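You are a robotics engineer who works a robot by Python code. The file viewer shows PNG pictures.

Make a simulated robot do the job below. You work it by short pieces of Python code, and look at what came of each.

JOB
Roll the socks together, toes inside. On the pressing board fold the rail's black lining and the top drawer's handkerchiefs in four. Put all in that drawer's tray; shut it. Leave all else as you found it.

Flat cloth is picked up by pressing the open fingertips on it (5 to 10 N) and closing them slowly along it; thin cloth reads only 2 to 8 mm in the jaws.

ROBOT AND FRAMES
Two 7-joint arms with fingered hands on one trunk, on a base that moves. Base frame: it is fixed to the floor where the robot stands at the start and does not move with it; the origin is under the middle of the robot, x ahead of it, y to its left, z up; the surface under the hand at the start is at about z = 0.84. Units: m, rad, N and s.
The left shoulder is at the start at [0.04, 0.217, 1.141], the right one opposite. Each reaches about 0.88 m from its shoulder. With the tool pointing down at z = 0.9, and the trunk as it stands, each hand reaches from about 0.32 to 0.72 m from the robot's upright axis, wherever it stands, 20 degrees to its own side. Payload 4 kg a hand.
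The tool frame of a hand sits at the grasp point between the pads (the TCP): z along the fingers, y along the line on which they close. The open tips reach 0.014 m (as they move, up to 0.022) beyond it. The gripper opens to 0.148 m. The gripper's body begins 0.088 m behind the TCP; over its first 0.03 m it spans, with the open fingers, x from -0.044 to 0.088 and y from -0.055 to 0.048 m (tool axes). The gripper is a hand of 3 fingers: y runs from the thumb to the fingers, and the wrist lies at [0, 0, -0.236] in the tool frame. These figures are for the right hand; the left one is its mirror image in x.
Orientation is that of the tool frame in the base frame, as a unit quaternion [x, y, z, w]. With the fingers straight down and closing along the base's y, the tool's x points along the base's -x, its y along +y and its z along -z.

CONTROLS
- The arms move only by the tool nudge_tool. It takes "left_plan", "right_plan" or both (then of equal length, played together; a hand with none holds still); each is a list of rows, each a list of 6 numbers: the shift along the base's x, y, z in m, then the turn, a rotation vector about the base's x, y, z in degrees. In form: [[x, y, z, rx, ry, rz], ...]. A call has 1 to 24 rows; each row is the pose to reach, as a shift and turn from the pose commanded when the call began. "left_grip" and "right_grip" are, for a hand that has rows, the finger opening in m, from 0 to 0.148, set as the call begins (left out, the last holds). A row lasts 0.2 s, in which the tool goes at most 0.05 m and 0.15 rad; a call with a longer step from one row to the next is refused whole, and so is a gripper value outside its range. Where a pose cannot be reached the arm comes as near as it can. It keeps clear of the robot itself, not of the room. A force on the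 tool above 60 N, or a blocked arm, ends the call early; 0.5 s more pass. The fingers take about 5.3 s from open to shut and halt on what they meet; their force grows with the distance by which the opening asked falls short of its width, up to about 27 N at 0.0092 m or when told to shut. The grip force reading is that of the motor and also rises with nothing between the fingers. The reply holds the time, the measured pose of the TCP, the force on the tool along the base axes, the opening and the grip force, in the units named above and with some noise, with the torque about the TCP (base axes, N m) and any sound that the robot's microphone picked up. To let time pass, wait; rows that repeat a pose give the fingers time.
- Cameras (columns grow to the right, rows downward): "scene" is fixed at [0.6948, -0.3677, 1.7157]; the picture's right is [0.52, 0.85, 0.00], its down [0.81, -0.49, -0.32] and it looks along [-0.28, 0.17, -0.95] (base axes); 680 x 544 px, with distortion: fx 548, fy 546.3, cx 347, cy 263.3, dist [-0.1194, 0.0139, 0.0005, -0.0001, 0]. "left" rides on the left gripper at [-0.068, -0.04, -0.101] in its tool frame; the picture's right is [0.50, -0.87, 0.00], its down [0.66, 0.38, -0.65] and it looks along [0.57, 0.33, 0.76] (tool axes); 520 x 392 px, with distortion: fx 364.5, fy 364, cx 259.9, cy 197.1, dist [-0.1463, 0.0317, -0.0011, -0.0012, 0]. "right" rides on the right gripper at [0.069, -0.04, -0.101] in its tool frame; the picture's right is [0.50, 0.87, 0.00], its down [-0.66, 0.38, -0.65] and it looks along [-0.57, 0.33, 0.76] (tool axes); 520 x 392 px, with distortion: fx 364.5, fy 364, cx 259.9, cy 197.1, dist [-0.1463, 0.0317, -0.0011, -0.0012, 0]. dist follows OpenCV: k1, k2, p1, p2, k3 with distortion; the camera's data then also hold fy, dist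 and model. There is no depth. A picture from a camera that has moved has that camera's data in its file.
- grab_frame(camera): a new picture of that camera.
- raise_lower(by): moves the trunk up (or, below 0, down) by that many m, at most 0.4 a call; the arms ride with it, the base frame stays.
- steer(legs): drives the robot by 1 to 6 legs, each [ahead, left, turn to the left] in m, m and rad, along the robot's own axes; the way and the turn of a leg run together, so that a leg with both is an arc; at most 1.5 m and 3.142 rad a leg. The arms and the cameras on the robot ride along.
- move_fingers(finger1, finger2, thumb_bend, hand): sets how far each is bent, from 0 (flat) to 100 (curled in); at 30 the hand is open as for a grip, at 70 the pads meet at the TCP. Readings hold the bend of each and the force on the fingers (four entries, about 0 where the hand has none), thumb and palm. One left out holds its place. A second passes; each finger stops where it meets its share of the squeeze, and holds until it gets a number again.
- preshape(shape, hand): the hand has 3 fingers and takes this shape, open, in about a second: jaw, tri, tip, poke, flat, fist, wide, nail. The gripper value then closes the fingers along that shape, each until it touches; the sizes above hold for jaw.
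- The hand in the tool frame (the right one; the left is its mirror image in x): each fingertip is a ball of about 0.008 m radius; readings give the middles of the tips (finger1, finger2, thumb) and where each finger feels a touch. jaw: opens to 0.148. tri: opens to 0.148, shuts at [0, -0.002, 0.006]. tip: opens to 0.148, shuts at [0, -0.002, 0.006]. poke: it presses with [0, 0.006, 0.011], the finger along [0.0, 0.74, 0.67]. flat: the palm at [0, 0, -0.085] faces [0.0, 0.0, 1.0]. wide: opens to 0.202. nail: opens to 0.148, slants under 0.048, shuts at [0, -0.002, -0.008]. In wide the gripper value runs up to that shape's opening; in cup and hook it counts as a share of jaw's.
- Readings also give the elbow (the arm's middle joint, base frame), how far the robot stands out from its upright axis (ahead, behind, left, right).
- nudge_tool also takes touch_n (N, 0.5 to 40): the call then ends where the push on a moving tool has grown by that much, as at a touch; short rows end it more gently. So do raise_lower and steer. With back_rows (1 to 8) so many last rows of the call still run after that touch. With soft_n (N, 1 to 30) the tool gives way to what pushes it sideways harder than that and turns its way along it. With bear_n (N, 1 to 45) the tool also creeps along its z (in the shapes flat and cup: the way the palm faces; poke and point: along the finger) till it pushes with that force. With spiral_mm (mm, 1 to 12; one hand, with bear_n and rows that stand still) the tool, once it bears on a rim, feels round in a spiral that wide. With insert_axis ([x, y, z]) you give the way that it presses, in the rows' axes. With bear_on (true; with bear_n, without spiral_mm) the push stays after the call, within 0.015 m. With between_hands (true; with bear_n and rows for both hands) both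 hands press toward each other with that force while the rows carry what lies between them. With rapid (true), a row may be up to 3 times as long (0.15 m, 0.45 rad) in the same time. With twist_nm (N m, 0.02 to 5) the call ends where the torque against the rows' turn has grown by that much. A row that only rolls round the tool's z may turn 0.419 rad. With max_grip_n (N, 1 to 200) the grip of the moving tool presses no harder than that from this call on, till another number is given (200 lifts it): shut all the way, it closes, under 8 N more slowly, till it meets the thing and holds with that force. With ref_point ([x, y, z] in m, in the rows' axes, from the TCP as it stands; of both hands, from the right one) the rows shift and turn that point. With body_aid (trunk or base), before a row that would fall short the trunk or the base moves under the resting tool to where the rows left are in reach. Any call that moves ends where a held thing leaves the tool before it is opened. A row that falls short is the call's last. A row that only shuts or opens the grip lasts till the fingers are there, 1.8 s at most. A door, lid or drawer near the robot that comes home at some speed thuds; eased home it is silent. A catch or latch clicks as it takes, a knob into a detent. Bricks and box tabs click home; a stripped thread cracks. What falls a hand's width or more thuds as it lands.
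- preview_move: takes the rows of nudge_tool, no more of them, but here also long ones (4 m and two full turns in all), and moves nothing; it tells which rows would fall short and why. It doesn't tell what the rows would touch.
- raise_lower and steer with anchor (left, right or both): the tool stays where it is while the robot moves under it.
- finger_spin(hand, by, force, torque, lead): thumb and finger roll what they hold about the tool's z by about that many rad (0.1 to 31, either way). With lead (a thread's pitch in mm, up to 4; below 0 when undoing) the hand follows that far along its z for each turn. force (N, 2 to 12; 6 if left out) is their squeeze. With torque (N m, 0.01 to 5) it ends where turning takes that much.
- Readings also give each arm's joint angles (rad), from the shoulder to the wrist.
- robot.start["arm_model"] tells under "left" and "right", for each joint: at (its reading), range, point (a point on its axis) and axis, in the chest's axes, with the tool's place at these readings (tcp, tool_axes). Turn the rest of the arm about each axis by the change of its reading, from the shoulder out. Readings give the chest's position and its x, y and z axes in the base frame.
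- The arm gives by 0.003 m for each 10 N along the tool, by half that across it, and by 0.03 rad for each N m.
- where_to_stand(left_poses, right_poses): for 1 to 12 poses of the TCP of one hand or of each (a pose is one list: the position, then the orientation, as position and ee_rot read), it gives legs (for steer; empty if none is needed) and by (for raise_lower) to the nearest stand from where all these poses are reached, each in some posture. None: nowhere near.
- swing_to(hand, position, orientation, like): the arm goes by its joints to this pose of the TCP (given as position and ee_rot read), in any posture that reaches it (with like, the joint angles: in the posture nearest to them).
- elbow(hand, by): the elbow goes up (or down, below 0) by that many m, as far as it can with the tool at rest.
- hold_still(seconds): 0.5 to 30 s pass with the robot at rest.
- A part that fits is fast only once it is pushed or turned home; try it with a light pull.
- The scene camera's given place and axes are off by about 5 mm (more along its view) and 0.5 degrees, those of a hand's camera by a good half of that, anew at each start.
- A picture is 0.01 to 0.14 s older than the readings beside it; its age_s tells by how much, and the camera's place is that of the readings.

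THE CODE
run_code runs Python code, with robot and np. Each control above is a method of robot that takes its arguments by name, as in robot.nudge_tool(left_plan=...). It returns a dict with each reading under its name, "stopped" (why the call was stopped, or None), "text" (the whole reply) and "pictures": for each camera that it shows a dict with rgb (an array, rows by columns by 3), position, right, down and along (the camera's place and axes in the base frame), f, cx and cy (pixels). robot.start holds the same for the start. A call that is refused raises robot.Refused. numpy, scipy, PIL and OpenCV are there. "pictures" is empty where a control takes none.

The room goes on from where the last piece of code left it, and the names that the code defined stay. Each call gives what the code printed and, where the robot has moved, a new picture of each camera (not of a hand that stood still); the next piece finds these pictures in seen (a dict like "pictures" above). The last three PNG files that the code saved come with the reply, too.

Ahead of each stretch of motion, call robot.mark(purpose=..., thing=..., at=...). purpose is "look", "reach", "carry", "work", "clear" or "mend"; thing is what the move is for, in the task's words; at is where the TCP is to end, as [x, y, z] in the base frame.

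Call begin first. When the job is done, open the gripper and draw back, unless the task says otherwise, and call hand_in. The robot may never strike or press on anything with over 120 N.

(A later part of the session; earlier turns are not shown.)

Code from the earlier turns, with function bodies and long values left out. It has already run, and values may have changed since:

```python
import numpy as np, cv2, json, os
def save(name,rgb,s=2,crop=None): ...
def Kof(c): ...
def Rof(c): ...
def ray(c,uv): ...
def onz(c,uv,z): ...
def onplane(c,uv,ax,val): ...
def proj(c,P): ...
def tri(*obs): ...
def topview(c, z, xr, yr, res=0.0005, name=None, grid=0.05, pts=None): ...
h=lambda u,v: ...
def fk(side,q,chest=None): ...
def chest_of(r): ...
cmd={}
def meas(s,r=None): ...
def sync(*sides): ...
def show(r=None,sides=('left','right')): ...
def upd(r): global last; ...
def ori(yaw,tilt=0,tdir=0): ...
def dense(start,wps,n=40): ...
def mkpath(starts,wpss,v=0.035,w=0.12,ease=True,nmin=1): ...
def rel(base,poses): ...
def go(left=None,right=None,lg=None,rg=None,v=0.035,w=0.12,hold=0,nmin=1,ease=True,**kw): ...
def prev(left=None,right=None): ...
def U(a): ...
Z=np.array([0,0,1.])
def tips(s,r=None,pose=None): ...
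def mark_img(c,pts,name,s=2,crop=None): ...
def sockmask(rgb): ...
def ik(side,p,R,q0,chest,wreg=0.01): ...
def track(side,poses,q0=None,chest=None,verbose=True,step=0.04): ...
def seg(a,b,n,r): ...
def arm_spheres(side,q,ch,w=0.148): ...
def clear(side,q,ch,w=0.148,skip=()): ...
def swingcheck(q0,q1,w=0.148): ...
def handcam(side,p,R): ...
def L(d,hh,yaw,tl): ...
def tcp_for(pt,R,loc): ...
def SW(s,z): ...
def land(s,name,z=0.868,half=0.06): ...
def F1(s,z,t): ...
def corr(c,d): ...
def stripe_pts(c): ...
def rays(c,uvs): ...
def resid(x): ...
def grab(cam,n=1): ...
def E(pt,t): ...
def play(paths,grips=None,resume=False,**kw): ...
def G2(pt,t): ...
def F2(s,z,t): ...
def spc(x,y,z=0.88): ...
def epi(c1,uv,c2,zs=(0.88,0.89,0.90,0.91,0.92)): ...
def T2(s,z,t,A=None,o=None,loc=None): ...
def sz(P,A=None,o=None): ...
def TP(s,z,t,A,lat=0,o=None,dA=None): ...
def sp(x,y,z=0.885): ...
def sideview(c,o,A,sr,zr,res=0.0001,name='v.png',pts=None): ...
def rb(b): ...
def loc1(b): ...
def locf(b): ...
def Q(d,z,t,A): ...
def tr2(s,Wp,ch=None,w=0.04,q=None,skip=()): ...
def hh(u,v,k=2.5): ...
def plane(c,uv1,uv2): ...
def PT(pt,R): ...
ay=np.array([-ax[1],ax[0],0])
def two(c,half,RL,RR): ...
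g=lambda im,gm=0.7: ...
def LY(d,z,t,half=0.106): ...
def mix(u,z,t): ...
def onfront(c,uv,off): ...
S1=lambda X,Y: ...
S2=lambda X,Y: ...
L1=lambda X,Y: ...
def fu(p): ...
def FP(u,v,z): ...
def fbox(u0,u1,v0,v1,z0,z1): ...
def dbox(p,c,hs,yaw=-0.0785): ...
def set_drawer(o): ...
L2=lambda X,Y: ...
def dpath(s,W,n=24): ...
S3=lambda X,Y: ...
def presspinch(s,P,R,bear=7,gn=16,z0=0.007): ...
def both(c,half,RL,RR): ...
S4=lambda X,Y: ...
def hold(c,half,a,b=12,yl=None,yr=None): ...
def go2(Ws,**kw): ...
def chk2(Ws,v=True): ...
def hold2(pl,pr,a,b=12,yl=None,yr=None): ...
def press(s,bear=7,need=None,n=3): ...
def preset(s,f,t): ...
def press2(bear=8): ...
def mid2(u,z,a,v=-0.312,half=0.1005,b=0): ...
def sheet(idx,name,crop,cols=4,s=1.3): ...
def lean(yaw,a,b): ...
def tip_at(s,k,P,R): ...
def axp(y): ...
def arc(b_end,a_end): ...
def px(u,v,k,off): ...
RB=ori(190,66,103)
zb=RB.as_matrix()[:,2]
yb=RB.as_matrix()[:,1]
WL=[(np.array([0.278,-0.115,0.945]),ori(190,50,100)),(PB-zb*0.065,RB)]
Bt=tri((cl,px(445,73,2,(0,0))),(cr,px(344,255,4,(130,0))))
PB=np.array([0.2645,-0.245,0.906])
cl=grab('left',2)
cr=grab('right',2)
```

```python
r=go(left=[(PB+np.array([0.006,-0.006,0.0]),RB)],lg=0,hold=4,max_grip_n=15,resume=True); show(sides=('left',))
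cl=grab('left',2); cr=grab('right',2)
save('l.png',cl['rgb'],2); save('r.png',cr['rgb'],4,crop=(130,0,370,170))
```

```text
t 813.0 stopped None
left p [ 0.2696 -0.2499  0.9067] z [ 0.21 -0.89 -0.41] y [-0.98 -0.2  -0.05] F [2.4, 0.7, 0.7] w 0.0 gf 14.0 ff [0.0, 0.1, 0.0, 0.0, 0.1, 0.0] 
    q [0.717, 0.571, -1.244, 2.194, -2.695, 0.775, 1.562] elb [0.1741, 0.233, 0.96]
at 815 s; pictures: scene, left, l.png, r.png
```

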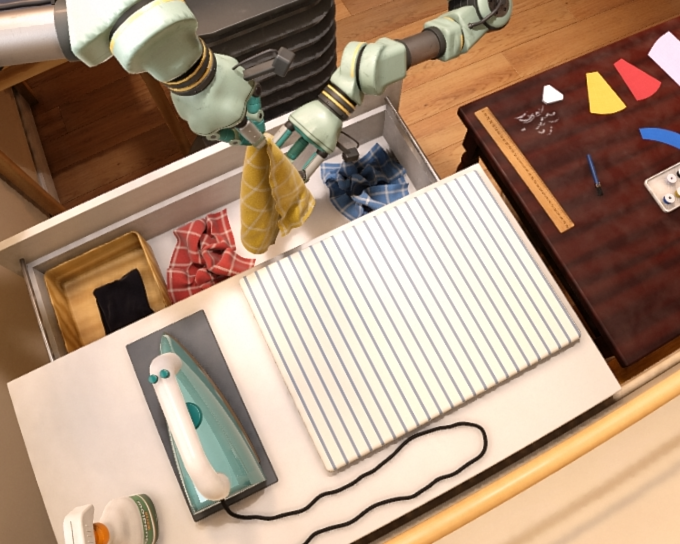

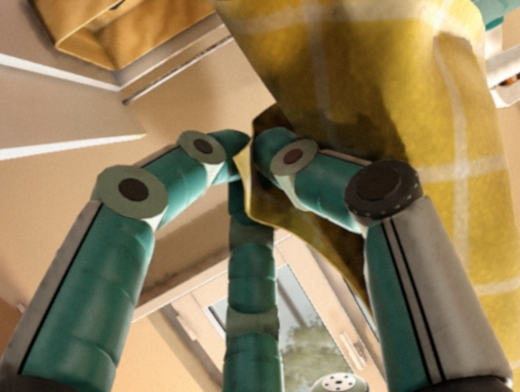

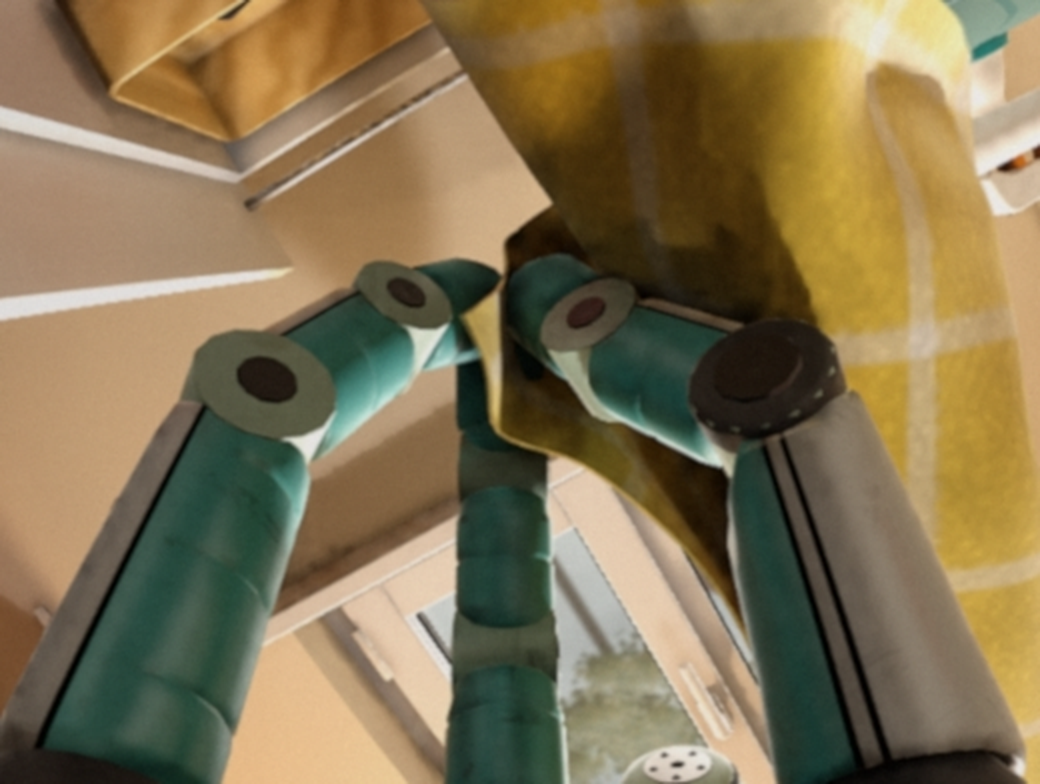

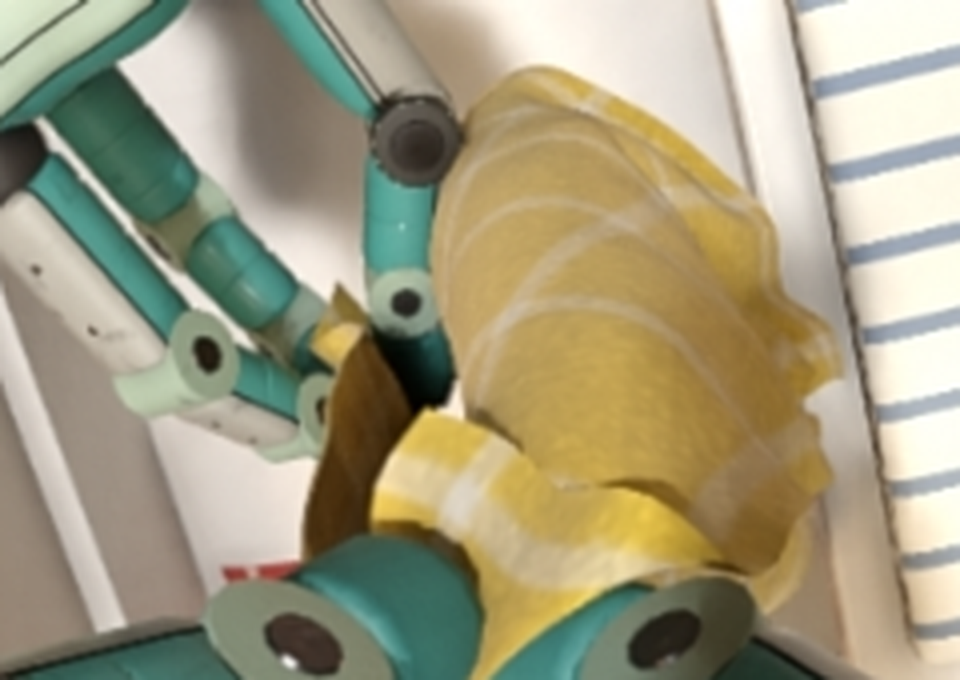

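```python
pl,Rl=cmd['left']; pr,Rr=cmd['right']
cen=FP(-0.105,-0.25,0.975)
WL=[(np.array([0.268,-0.205,0.925]),ori(190,58,103)),(np.array([0.275,-0.125,0.96]),ori(186,38,100)),(cen+ay*0.097,ori(182,20,95))]
WR=[(np.array([0.295,-0.275,1.085]),ori(-418,15,255)),(np.array([0.285,-0.275,1.03]),ori(-428,12,260)),(cen-ay*0.097,ori(-433,8,265))]
for a,b in zip(WL,WR): print(np.linalg.norm(a[0]-b[0]))
ok=chk2(list(zip(WL,WR))); print(ok)
print(robot.start['arm_model']['right'] if 0 else '')
if ok:
    r=go(left=WL,right=WR,v=0.02,w=0.09,resume=True); show()
    c=grab('scene',3); save('s.png',c['rgb'],4,crop=(200,60,450,310)); cl=grab('left',2); save('l.png',cl['rgb'],2); cr=grab('right',2); save('r.png',cr['rgb'],2)
```

```text
0.176717288344972
0.16583123951777004
0.194
[ 0.27 -0.2   0.92] err 0.000 0.0 q [ 0.85  0.67 -1.26  2.29 -2.6   0.94  1.56] elb [0.19 0.26 1.  ] wr [ 0.22 -0.01  1.05]
       [('top', 0.114), ('panel', 0.143), ('side', 0.173)]
[ 0.28 -0.12  0.96] err 0.000 0.0 q [ 1.21  0.78 -1.32  2.34 -2.25  1.28  1.36] elb [0.22 0.29 1.1 ] wr [0.25 0.02 1.15]
       [('top', 0.143), ('panel', 0.182), ('dleft', 0.23)]
[ 0.29 -0.04  0.98] err 0.000 0.0 q [ 1.45  0.84 -1.42  2.26 -2.06  1.58  1.06] elb [0.23 0.31 1.17] wr [0.28 0.04 1.2 ]
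       [('top', 0.152), ('panel', 0.208), ('dleft', 0.219)]
[ 0.3  -0.28  1.08] err 0.000 0.0 q [ 2.11  0.68 -1.88  2.06  2.37 -1.37  2.6 ] elb [ 0.15 -0.58  1.34] wr [ 0.28 -0.33  1.31]
       [('wall', 0.238), ('top', 0.24), ('iron', 0.257)]
[ 0.28 -0.28  1.03] err 0.000 0.0 q [ 2.05  0.65 -1.97  2.12  2.24 -1.28  2.81] elb [ 0.17 -0.57  1.33] wr [ 0.28 -0.32  1.26]
       [('top', 0.191), ('iron', 0.228), ('wall', 0.248)]
[ 0.27 -0.24  0.98] err 0.000 0.0 q [ 2.07  0.43 -2.17  2.14  2.08 -1.04  2.98] elb [ 0.21 -0.51  1.35] wr [ 0.27 -0.27  1.21]
       [('top', 0.152), ('panel', 0.208), ('iron', 0.236)]
every row is in reach
left fingertips at the last pose, as now bent (base frame): [[0.28, -0.041, 0.966], [0.28, -0.051, 0.97], [0.293, -0.046, 0.968]]
right fingertips at the last pose, as now bent (base frame): [[0.274, -0.24, 0.964], [0.264, -0.243, 0.964], [0.267, -0.228, 0.967]]
True

t 821.4 stopped None
left p [ 0.2847 -0.0432  0.975 ] z [ 0.03 -0.34 -0.94] y [-1.   -0.03 -0.02] F [-0.6, -1.6, 0.7] w 0.0 gf 14.7 ff [0.0, 0.1, 0.0, 0.0, 0.0, 0.0] 
    q [1.468, 0.852, -1.433, 2.278, -2.054, 1.562, 1.072] elb [0.223, 0.311, 1.174]
right p [ 0.2706 -0.2398  0.9715] z [ 0.01  0.14 -0.99] y [ 0.29 -0.95 -0.13] F [0.5, -0.9, 1.1] w 0.0 gf 15.4 ff [0.0, 0.0, 0.1, 0.1, 0.0, 0.0] 
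    q [2.037, 0.452, -2.129, 2.161, 2.047, -1.084, 3.03] elb [0.206, -0.515, 1.336]
at 823 s; pictures: scene, right, left, s.png, l.png, r.png
```

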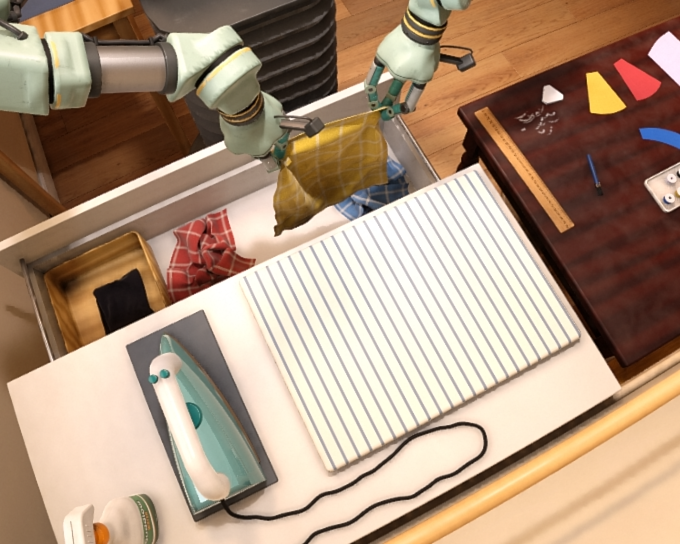

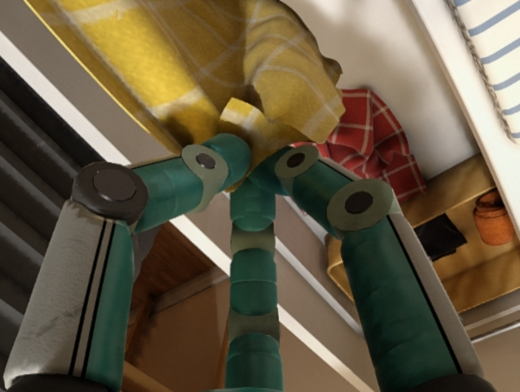

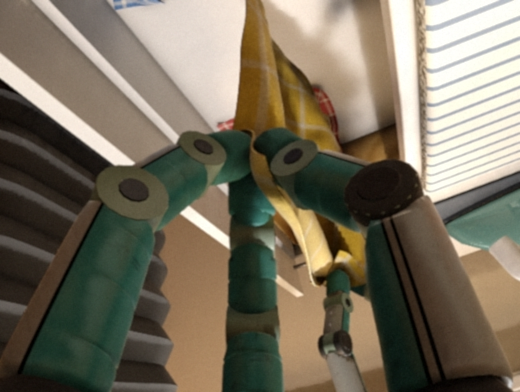

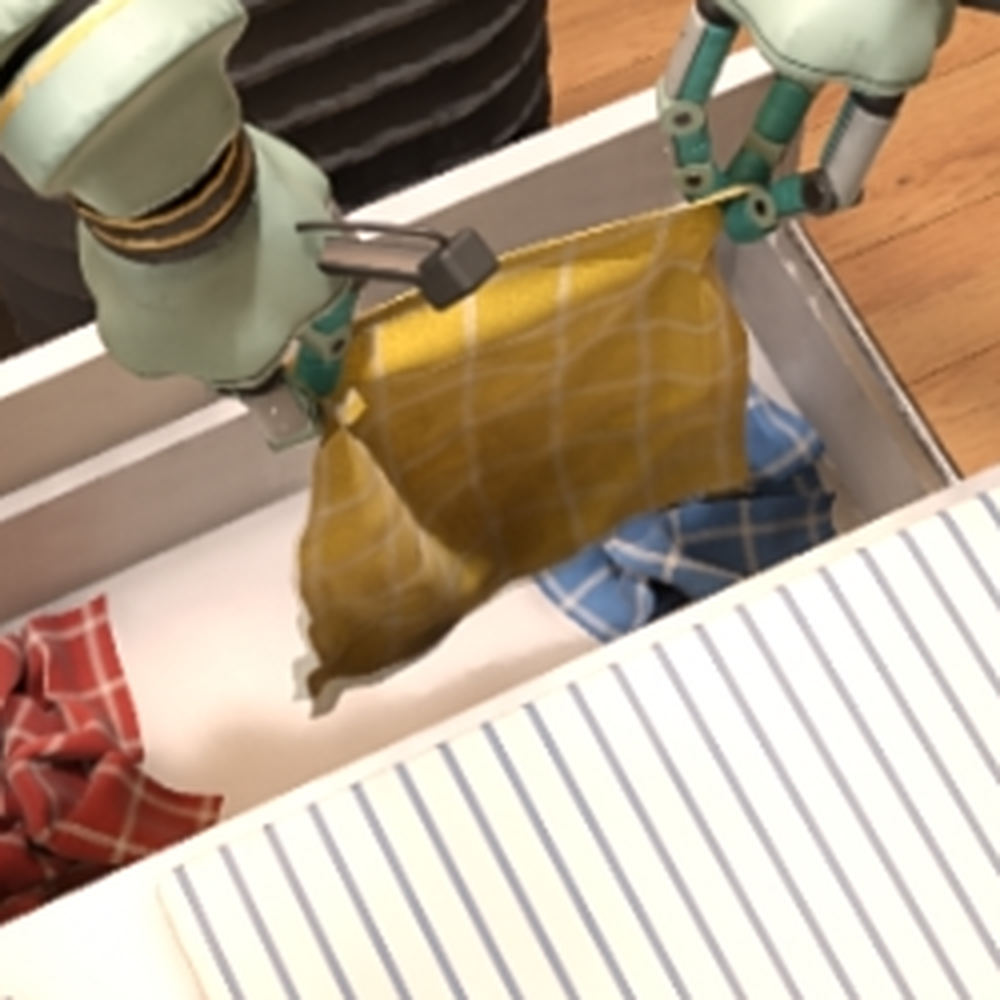

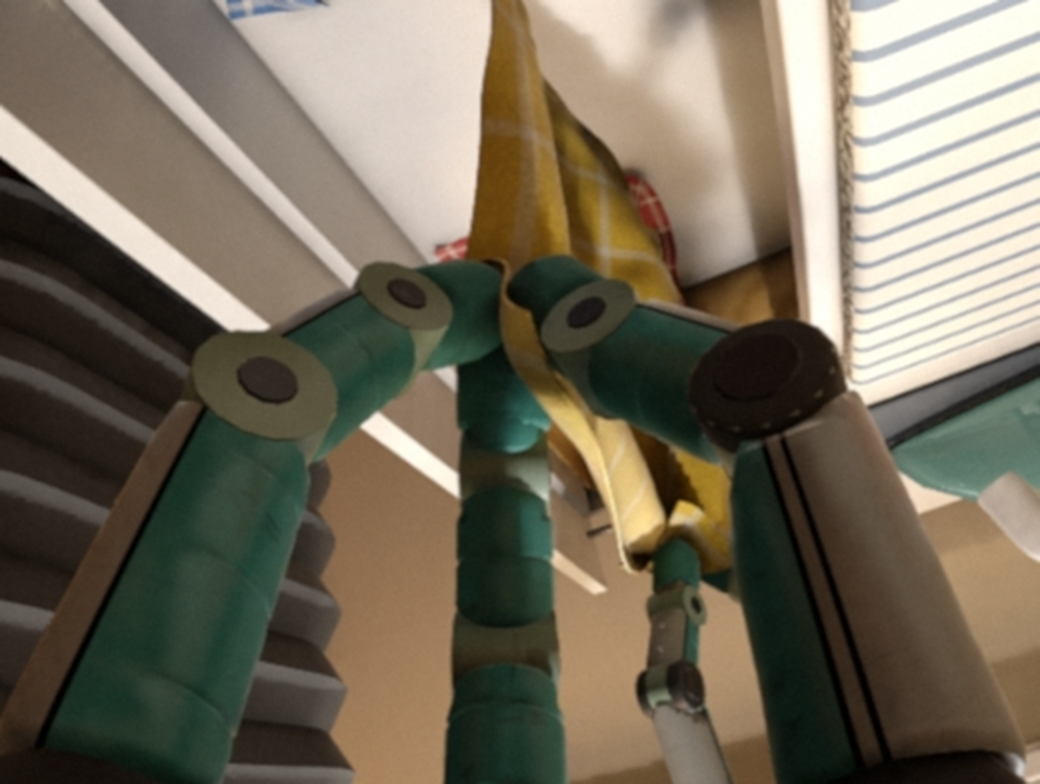

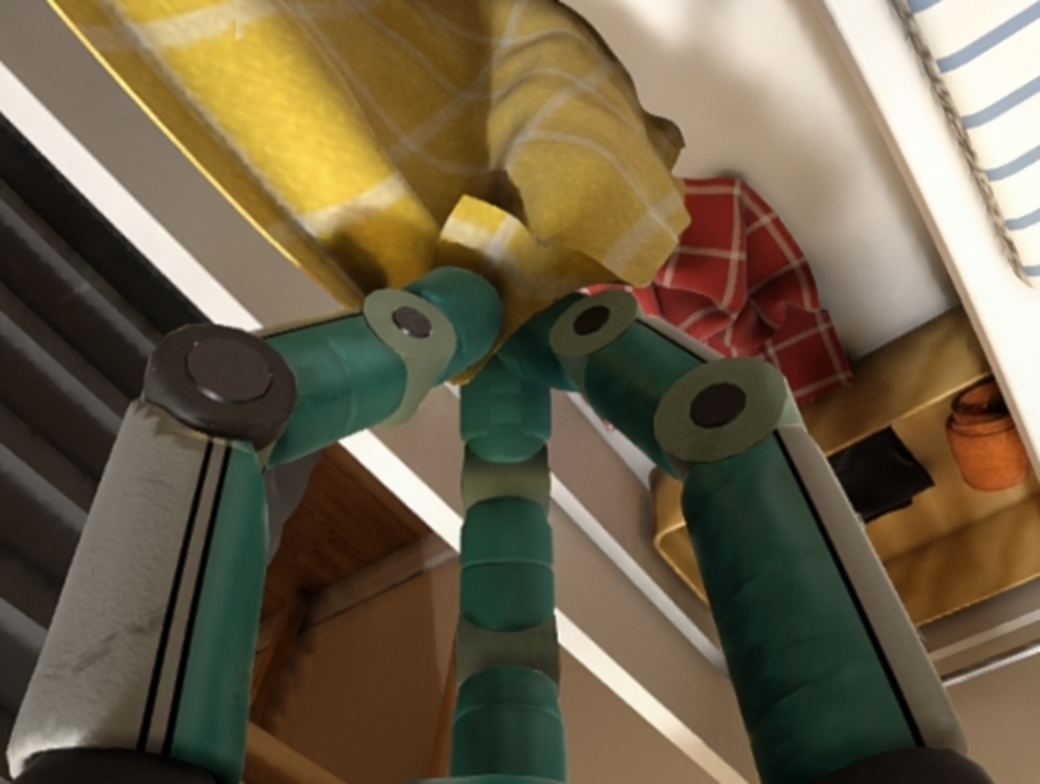

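```python
VB=-0.195
def holdw(u,z,a,v,half,yl,yr,bl,br):
    c_=FP(u,v,z); return (c_+ay*half,lean(yl,a,bl)),(c_-ay*half,lean(yr,a,-br))
Ws=[holdw(-0.06,0.95,3,-0.225,0.098,181,-433,18,8),holdw(0.0,0.928,6,-0.205,0.098,180,-436,16,8),holdw(0.10,0.912,14,VB,0.098,180,-443,14,8),holdw(0.19,0.902,24,VB,0.098,180,-452,12,8),holdw(0.235,0.890,28,VB,0.098,180,-455,10,8)]
ok=chk2(Ws); print(ok)
if ok:
    robot.mark(purpose='carry',thing='yellow handkerchief',at=list(map(float,Ws[-1][1][0])))
    r=go2(Ws,v=0.02); show()
    c=grab('scene',3); topview(c,0.865,(0.33,0.70),(-0.32,0.12),0.00045,'t.png',grid=0.05,pts=np.vstack([tips('right'),tips('left')]))
    cl=grab('left',2); save('l.png',cl['rgb'],2); cr=grab('right',2); save('r.png',cr['rgb'],2)
```

```text
[ 0.33 -0.02  0.95] err 0.000 0.0 q [ 1.45  0.85 -1.49  2.08 -2.04  1.54  0.87] elb [0.22 0.31 1.17] wr [0.33 0.05 1.17]
       [('top', 0.107), ('dleft', 0.186), ('panel', 0.225)]
[ 0.39 -0.01  0.93] err 0.000 0.0 q [ 1.44  0.81 -1.53  1.88 -2.06  1.49  0.71] elb [0.23 0.3  1.16] wr [0.37 0.06 1.15]
       [('top', 0.07), ('dleft', 0.159), ('side', 0.246)]
[ 0.49 -0.    0.91] err 0.000 0.0 q [ 1.42  0.69 -1.54  1.56 -2.11  1.38  0.56] elb [0.26 0.26 1.15] wr [0.44 0.06 1.13]
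       [('top', 0.054), ('dleft', 0.159), ('side', 0.226)]
[ 0.58 -0.01  0.9 ] err 0.000 0.0 q [ 1.39  0.55 -1.52  1.26 -2.17  1.22  0.5 ] elb [0.28 0.22 1.14] wr [0.49 0.04 1.11]
       [('top', 0.043), ('dleft', 0.196), ('side', 0.217)]
[ 0.63 -0.02  0.89] err 0.000 0.0 q [ 1.37  0.44 -1.5   1.03 -2.18  1.13  0.42] elb [0.29 0.18 1.13] wr [0.52 0.03 1.09]
       [('top', 0.032), ('back', 0.185), ('side', 0.208)]
[ 0.32 -0.22  0.95] err 0.000 0.0 q [ 1.98  0.35 -2.17  1.99  2.01 -1.02  2.96] elb [ 0.23 -0.48  1.32] wr [ 0.3  -0.25  1.18]
       [('top', 0.107), ('panel', 0.228), ('iron', 0.235)]
[ 0.38 -0.2   0.93] err 0.000 0.0 q [ 1.89  0.27 -2.16  1.76  2.01 -1.02  2.9 ] elb [ 0.25 -0.45  1.3 ] wr [ 0.35 -0.23  1.16]
       [('top', 0.071), ('iron', 0.227), ('handle', 0.257)]
[ 0.48 -0.2   0.91] err 0.000 0.0 q [ 1.79  0.19 -2.15  1.42  1.97 -1.    2.83] elb [ 0.26 -0.42  1.26] wr [ 0.42 -0.23  1.14]
       [('top', 0.054), ('iron', 0.223), ('handle', 0.235)]
[ 0.57 -0.21  0.9 ] err 0.000 0.0 q [ 1.69  0.1  -2.15  1.1   1.88 -0.9   2.83] elb [ 0.27 -0.39  1.22] wr [ 0.47 -0.23  1.12]
       [('top', 0.043), ('iron', 0.217), ('handle', 0.219)]
[ 0.61 -0.21  0.89] err 0.000 0.0 q [ 1.59  0.03 -2.11  0.83  1.89 -0.87  2.71] elb [ 0.27 -0.37  1.19] wr [ 0.5  -0.23  1.1 ]
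       [('top', 0.031), ('back', 0.187), ('handle', 0.208)]
every row is in reach
left fingertips at the last pose, as now bent (base frame): [[0.627, -0.011, 0.88], [0.626, -0.021, 0.883], [0.639, -0.016, 0.887]]
right fingertips at the last pose, as now bent (base frame): [[0.619, -0.214, 0.881], [0.611, -0.213, 0.877], [0.617, -0.2, 0.883]]
True
t 828.4 stopped None
left p [ 0.628  -0.0144  0.8897] z [ 0.45 -0.2  -0.87] y [-0.89 -0.05 -0.45] F [1.7, -0.3, 0.8] w 0.0 gf 15.0 ff [0.0, 0.0, 0.0, 0.0, 0.0, 0.0] 
    q [1.363, 0.466, -1.485, 1.084, -2.21, 1.145, 0.44] elb [0.2849, 0.188, 1.13]
right p [ 0.6132 -0.2126  0.886 ] z [ 0.47  0.1  -0.88] y [-0.05 -0.99 -0.14] F [0.9, 0.3, 1.3] w 0.0 gf 14.7 ff [0.0, 0.0, 0.0, 0.1, 0.0, 0.1] 
    q [1.578, 0.061, -2.054, 0.881, 1.808, -0.902, 2.758] elb [0.272, -0.379, 1.186]
at 828 s; pictures: scene, right, left, t.png, l.png, r.png
```

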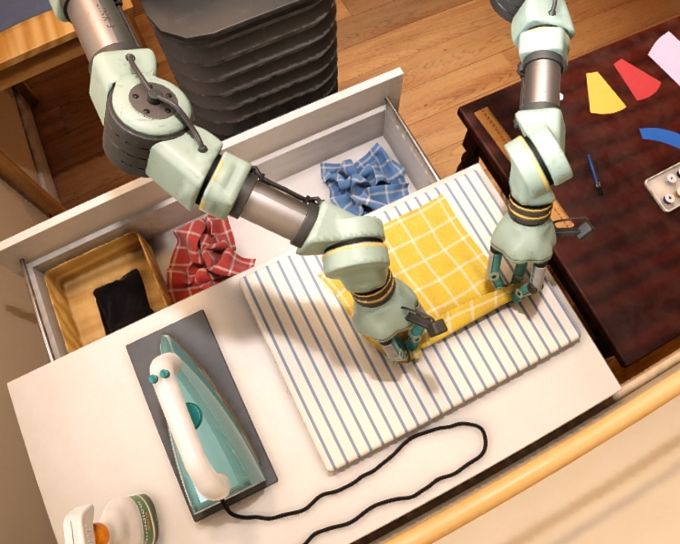

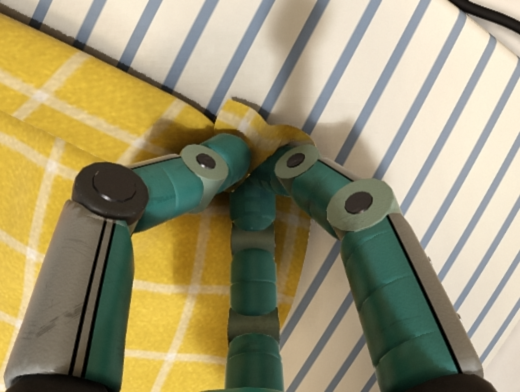

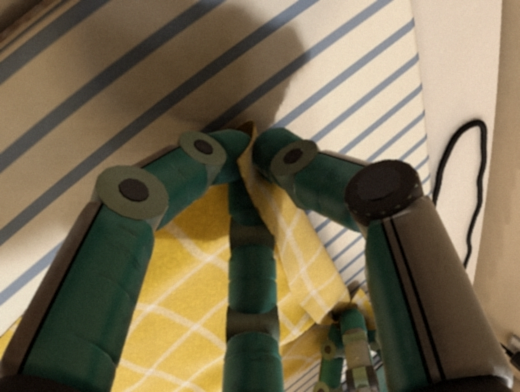

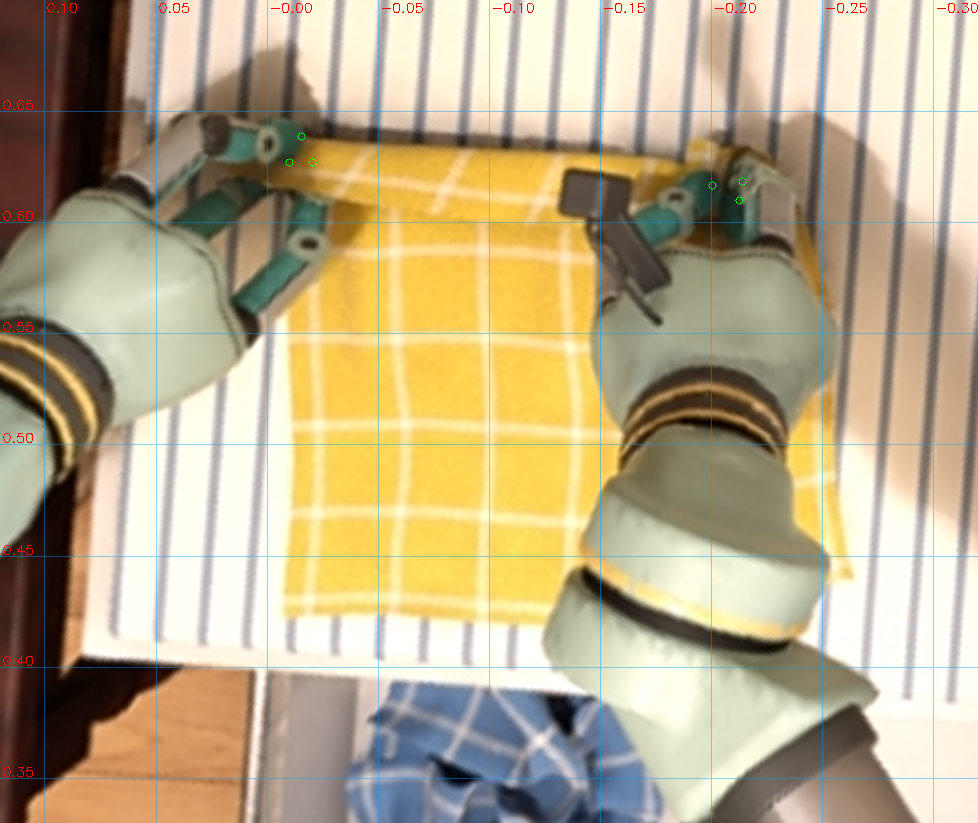

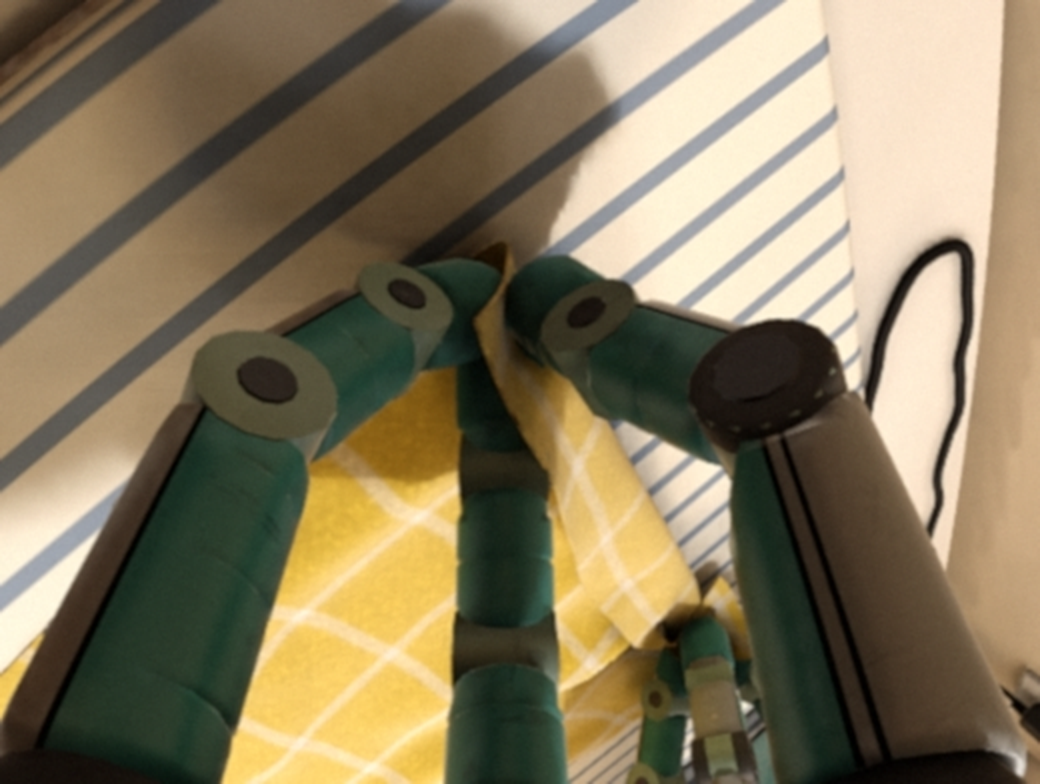

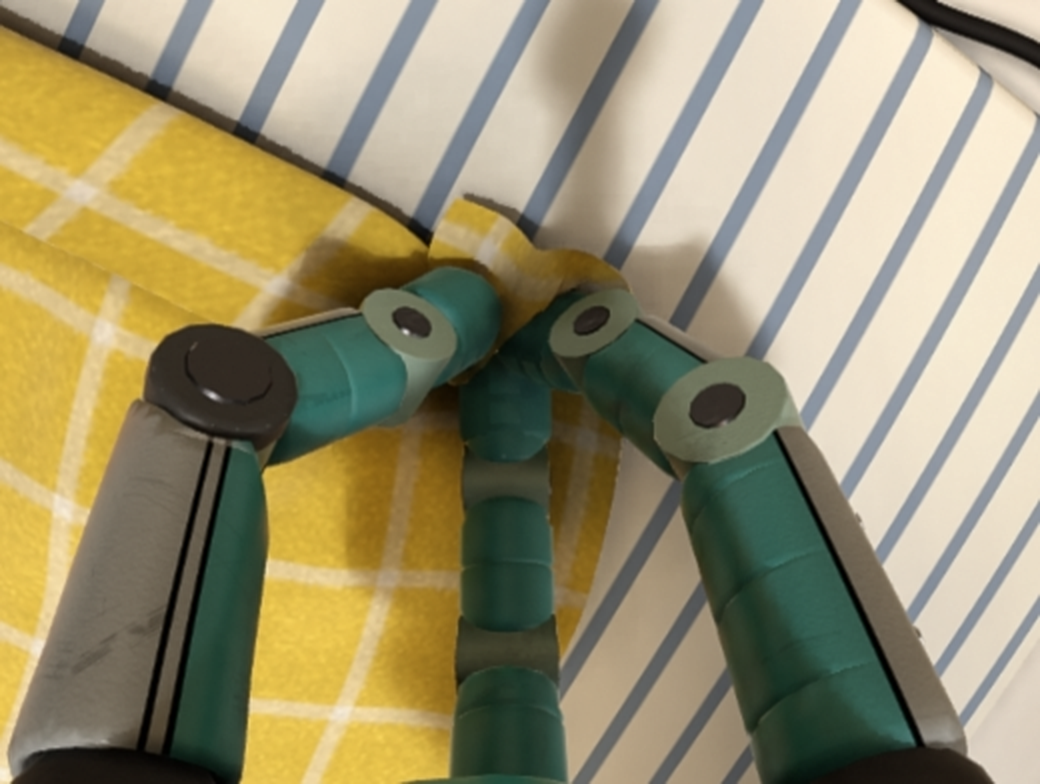

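```python
robot.mark(purpose='clear',thing='yellow handkerchief',at=[0.53,-0.235,0.91])
pl,Rl=cmd['left']; pr,Rr=cmd['right']
r=go(left=[(pl-Z*0.004,Rl)],right=[(pr-Z*0.004,Rr)],lg=0.034,rg=0.034,hold=1,resume=True)
c=grab('scene',2)
WL=[(pl+np.array([0.008,0.004,0.02]),Rl),(pl+np.array([-0.01,0.005,0.05]),lean(180,24,8)),(np.array([0.56,-0.02,0.945]),lean(179,10,4)),(np.array([0.526,-0.03,0.915]),lean(178,0,0))]
WR=[(pr+np.array([0.004,-0.004,0.022]),Rr),(pr+np.array([-0.015,-0.015,0.055]),lean(-425,23,-8)),(np.array([0.555,-0.25,0.955]),lean(-300,12,-5)),(np.array([0.532,-0.24,0.92]),lean(-182,1,-3))]
ok=chk2(list(zip(WL,WR)),False); print(ok)
r=go(left=WL[:2],right=WR[:2],v=0.02,resume=True)
c=grab('scene',3); topview(c,0.865,(0.33,0.70),(-0.32,0.12),0.00045,'t.png',grid=0.05,pts=np.vstack([tips('right'),tips('left')]))
cl=grab('left',2); cr=grab('right',2); save('r.png',cr['rgb'],2)
```

```text
right hand would fall short: row 4 (row 4: joint 3, 7 at its end (1 is at the shoulder); short by 0.012 m and 1.03 rad; another posture of the arm reaches the last pose; with body_aid the robot looks for a place from which the rows are in reach)
left fingertips at the last pose, as now bent (base frame): [[0.514, -0.007, 0.909], [0.512, -0.051, 0.909], [0.55, -0.03, 0.91]]
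right fingertips at the last pose, as now bent (base frame): [[0.52, -0.263, 0.909], [0.522, -0.224, 0.913], [0.558, -0.243, 0.911]]
False
at 832 s; pictures: scene, right, left, t.png, r.png
```

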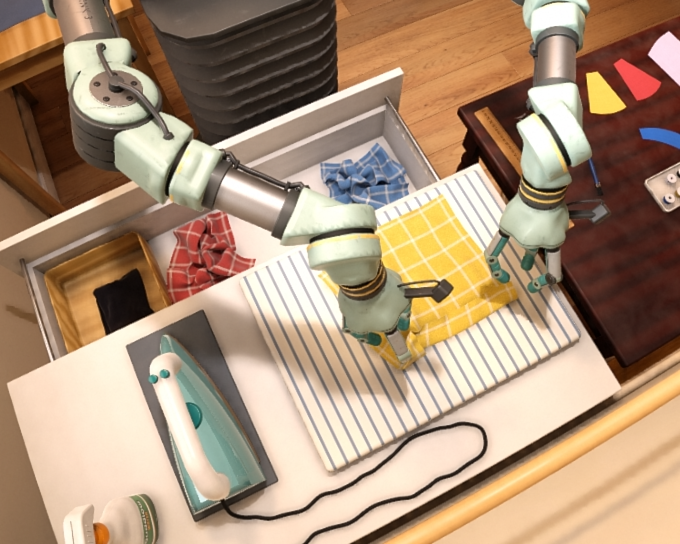

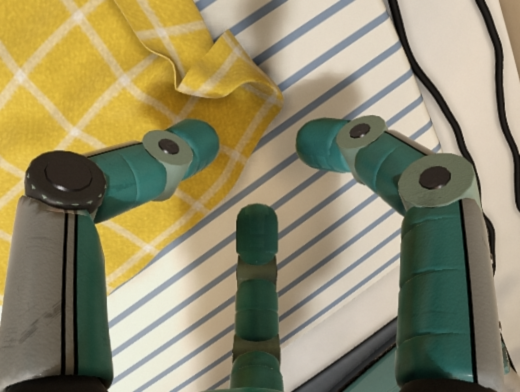

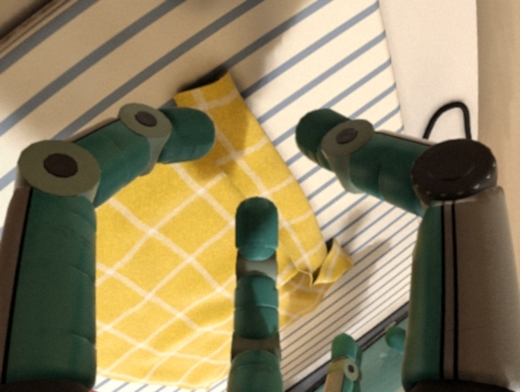

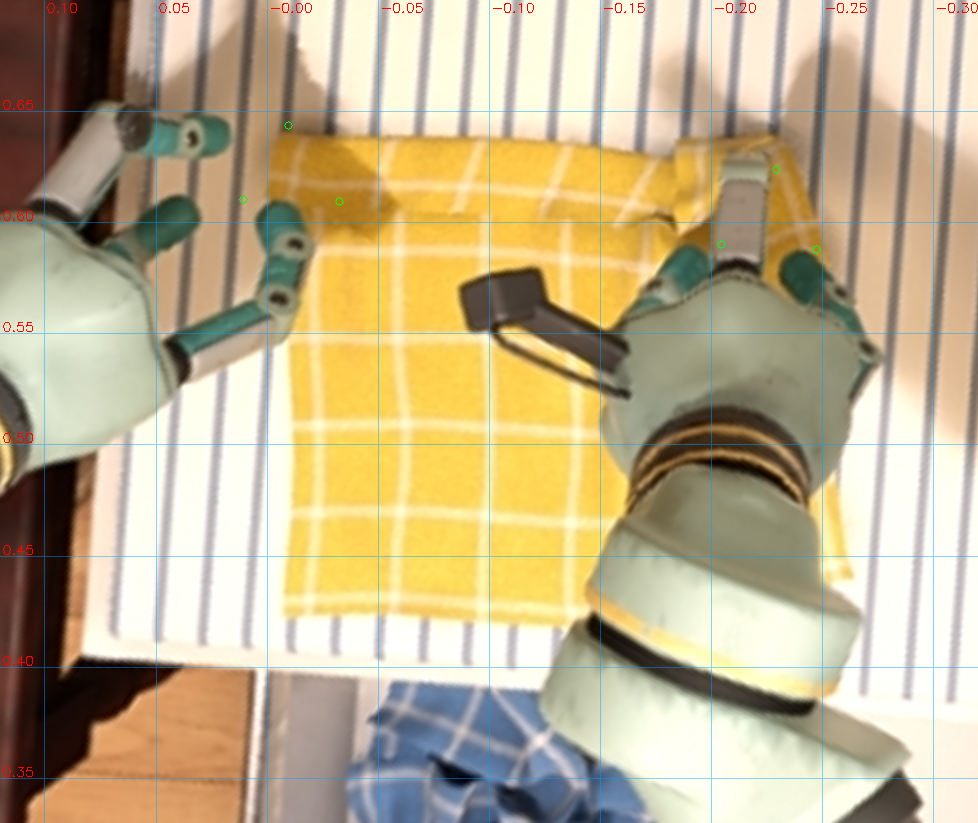

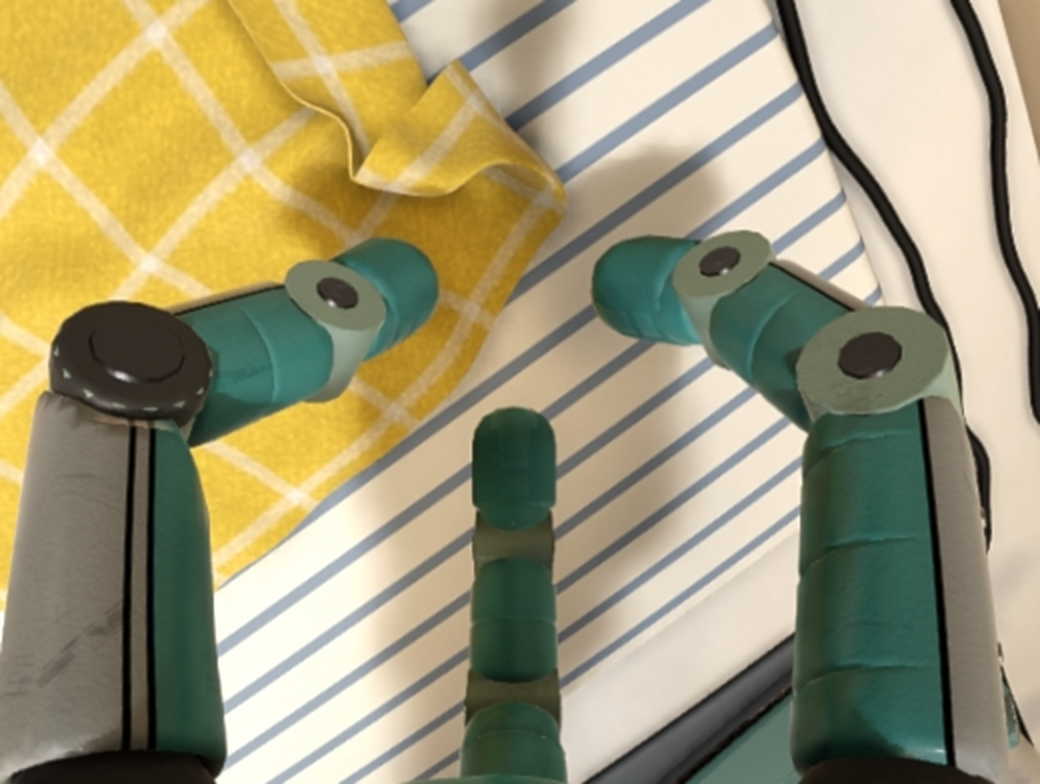

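```python
WL=[(np.array([0.59,-0.015,0.945]),lean(179,17,6)),(np.array([0.555,-0.022,0.94]),lean(179,9,3)),(np.array([0.526,-0.03,0.912]),lean(178,0,0))]
WR=[(np.array([0.572,-0.24,0.955]),lean(-345,17,-7)),(np.array([0.548,-0.245,0.95]),lean(-265,9,-5)),(np.array([0.528,-0.236,0.915]),lean(-182,2,-3))]
tr2('right',WR,w=0.04)
print(prev(right=WR[:2])['text'][:30])
```

```text
[ 0.57 -0.24  0.96] err 0.000 0.0 q [ 1.63  0.18 -1.78  0.97  1.98 -1.35  0.85] elb [ 0.27 -0.42  1.21] wr [ 0.5  -0.26  1.18]
       [('board', 0.07), ('top', 0.09), ('rail', 0.198)]
[ 0.55 -0.24  0.95] err 0.000 0.0 q [ 1.56  0.16 -1.61  0.9   2.03 -1.62 -0.51] elb [ 0.27 -0.41  1.19] wr [ 0.51 -0.26  1.18]
       [('board', 0.071), ('top', 0.091), ('iron', 0.179)]
[ 0.53 -0.24  0.92] err 0.000 0.0 q [ 1.46  0.08 -1.45  0.77  2.   -1.82 -1.94] elb [ 0.27 -0.38  1.16] wr [ 0.52 -0.25  1.15]
       [('board', 0.037), ('top', 0.057), ('iron', 0.172)]
every row is in reach
right fingertips at the last pose, as now bent (base frame): [[0.526, -0.236, 0.938], [0.57, -0.232, 0.945], [0.551, -0.272, 0.939]]
every row is in reach
right fi
at 832 s; pictures: scene
```

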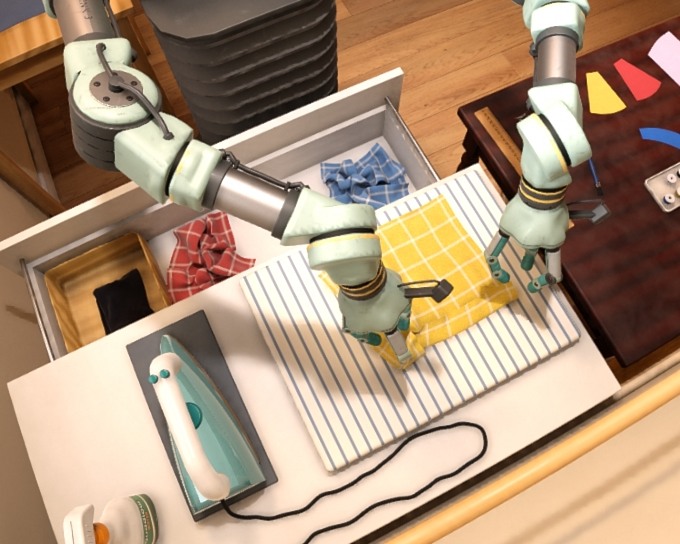

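```python
robot.mark(purpose='reach',thing='yellow handkerchief',at=[0.528,-0.236,0.877])
r=go(left=WL,right=WR,v=0.03,w=0.145,resume=True)
preset('left',66,51); preset('right',66,51); show()
c=grab('scene',3); topview(c,0.865,(0.33,0.70),(-0.32,0.12),0.00045,'t.png',grid=0.05,pts=np.vstack([tips('right'),tips('left')]))
cl=land('left','l.png',0.863,0.08); cr=land('right','r.png',0.863,0.08); print(tips('left').round(4),tips('right').round(4))
```

```text
left [66.0, 66.0, 51.0] [[-0.0138, 0.0078, 0.0064], [0.014, 0.0078, 0.0059], [-0.0003, -0.0429, 0.0062]]
right [66.0, 66.0, 51.0] [[0.0128, 0.008, 0.0059], [-0.0139, 0.0082, 0.0056], [0.0006, -0.0431, 0.0063]]
t 840.7 stopped None
left p [ 0.5259 -0.0294  0.9119] z [ 0.01 -0.   -1.  ] y [-1.    0.03 -0.01] F [0.3, 0.2, 1.9] w 0.0378 gf 0.0 ff [0.0, 0.1, 0.1, 0.1, 0.0, 0.0] 
    q [1.564, 0.344, -1.728, 1.054, -2.026, 1.705, 0.232] elb [0.302, 0.144, 1.189]
right p [ 0.528  -0.2384  0.9116] z [ 0.04  0.05 -1.  ] y [-1.    0.04 -0.04] F [0.2, -1.2, 1.0] w 0.0374 gf 0.1 ff [0.1, 0.0, 0.1, 0.1, 0.0, 0.0] 
    q [1.438, 0.094, -1.41, 0.808, 1.972, -1.84, -1.906] elb [0.269, -0.388, 1.153]
[[ 0.5186 -0.0153  0.9055]
 [ 0.5177 -0.0431  0.906 ]
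 [ 0.5688 -0.0306  0.9059]] [[ 0.5198 -0.2506  0.9047]
 [ 0.5205 -0.2239  0.9065]
 [ 0.5713 -0.2402  0.9068]]
at 841 s; pictures: scene, right, left, t.png, l.png, r.png
```

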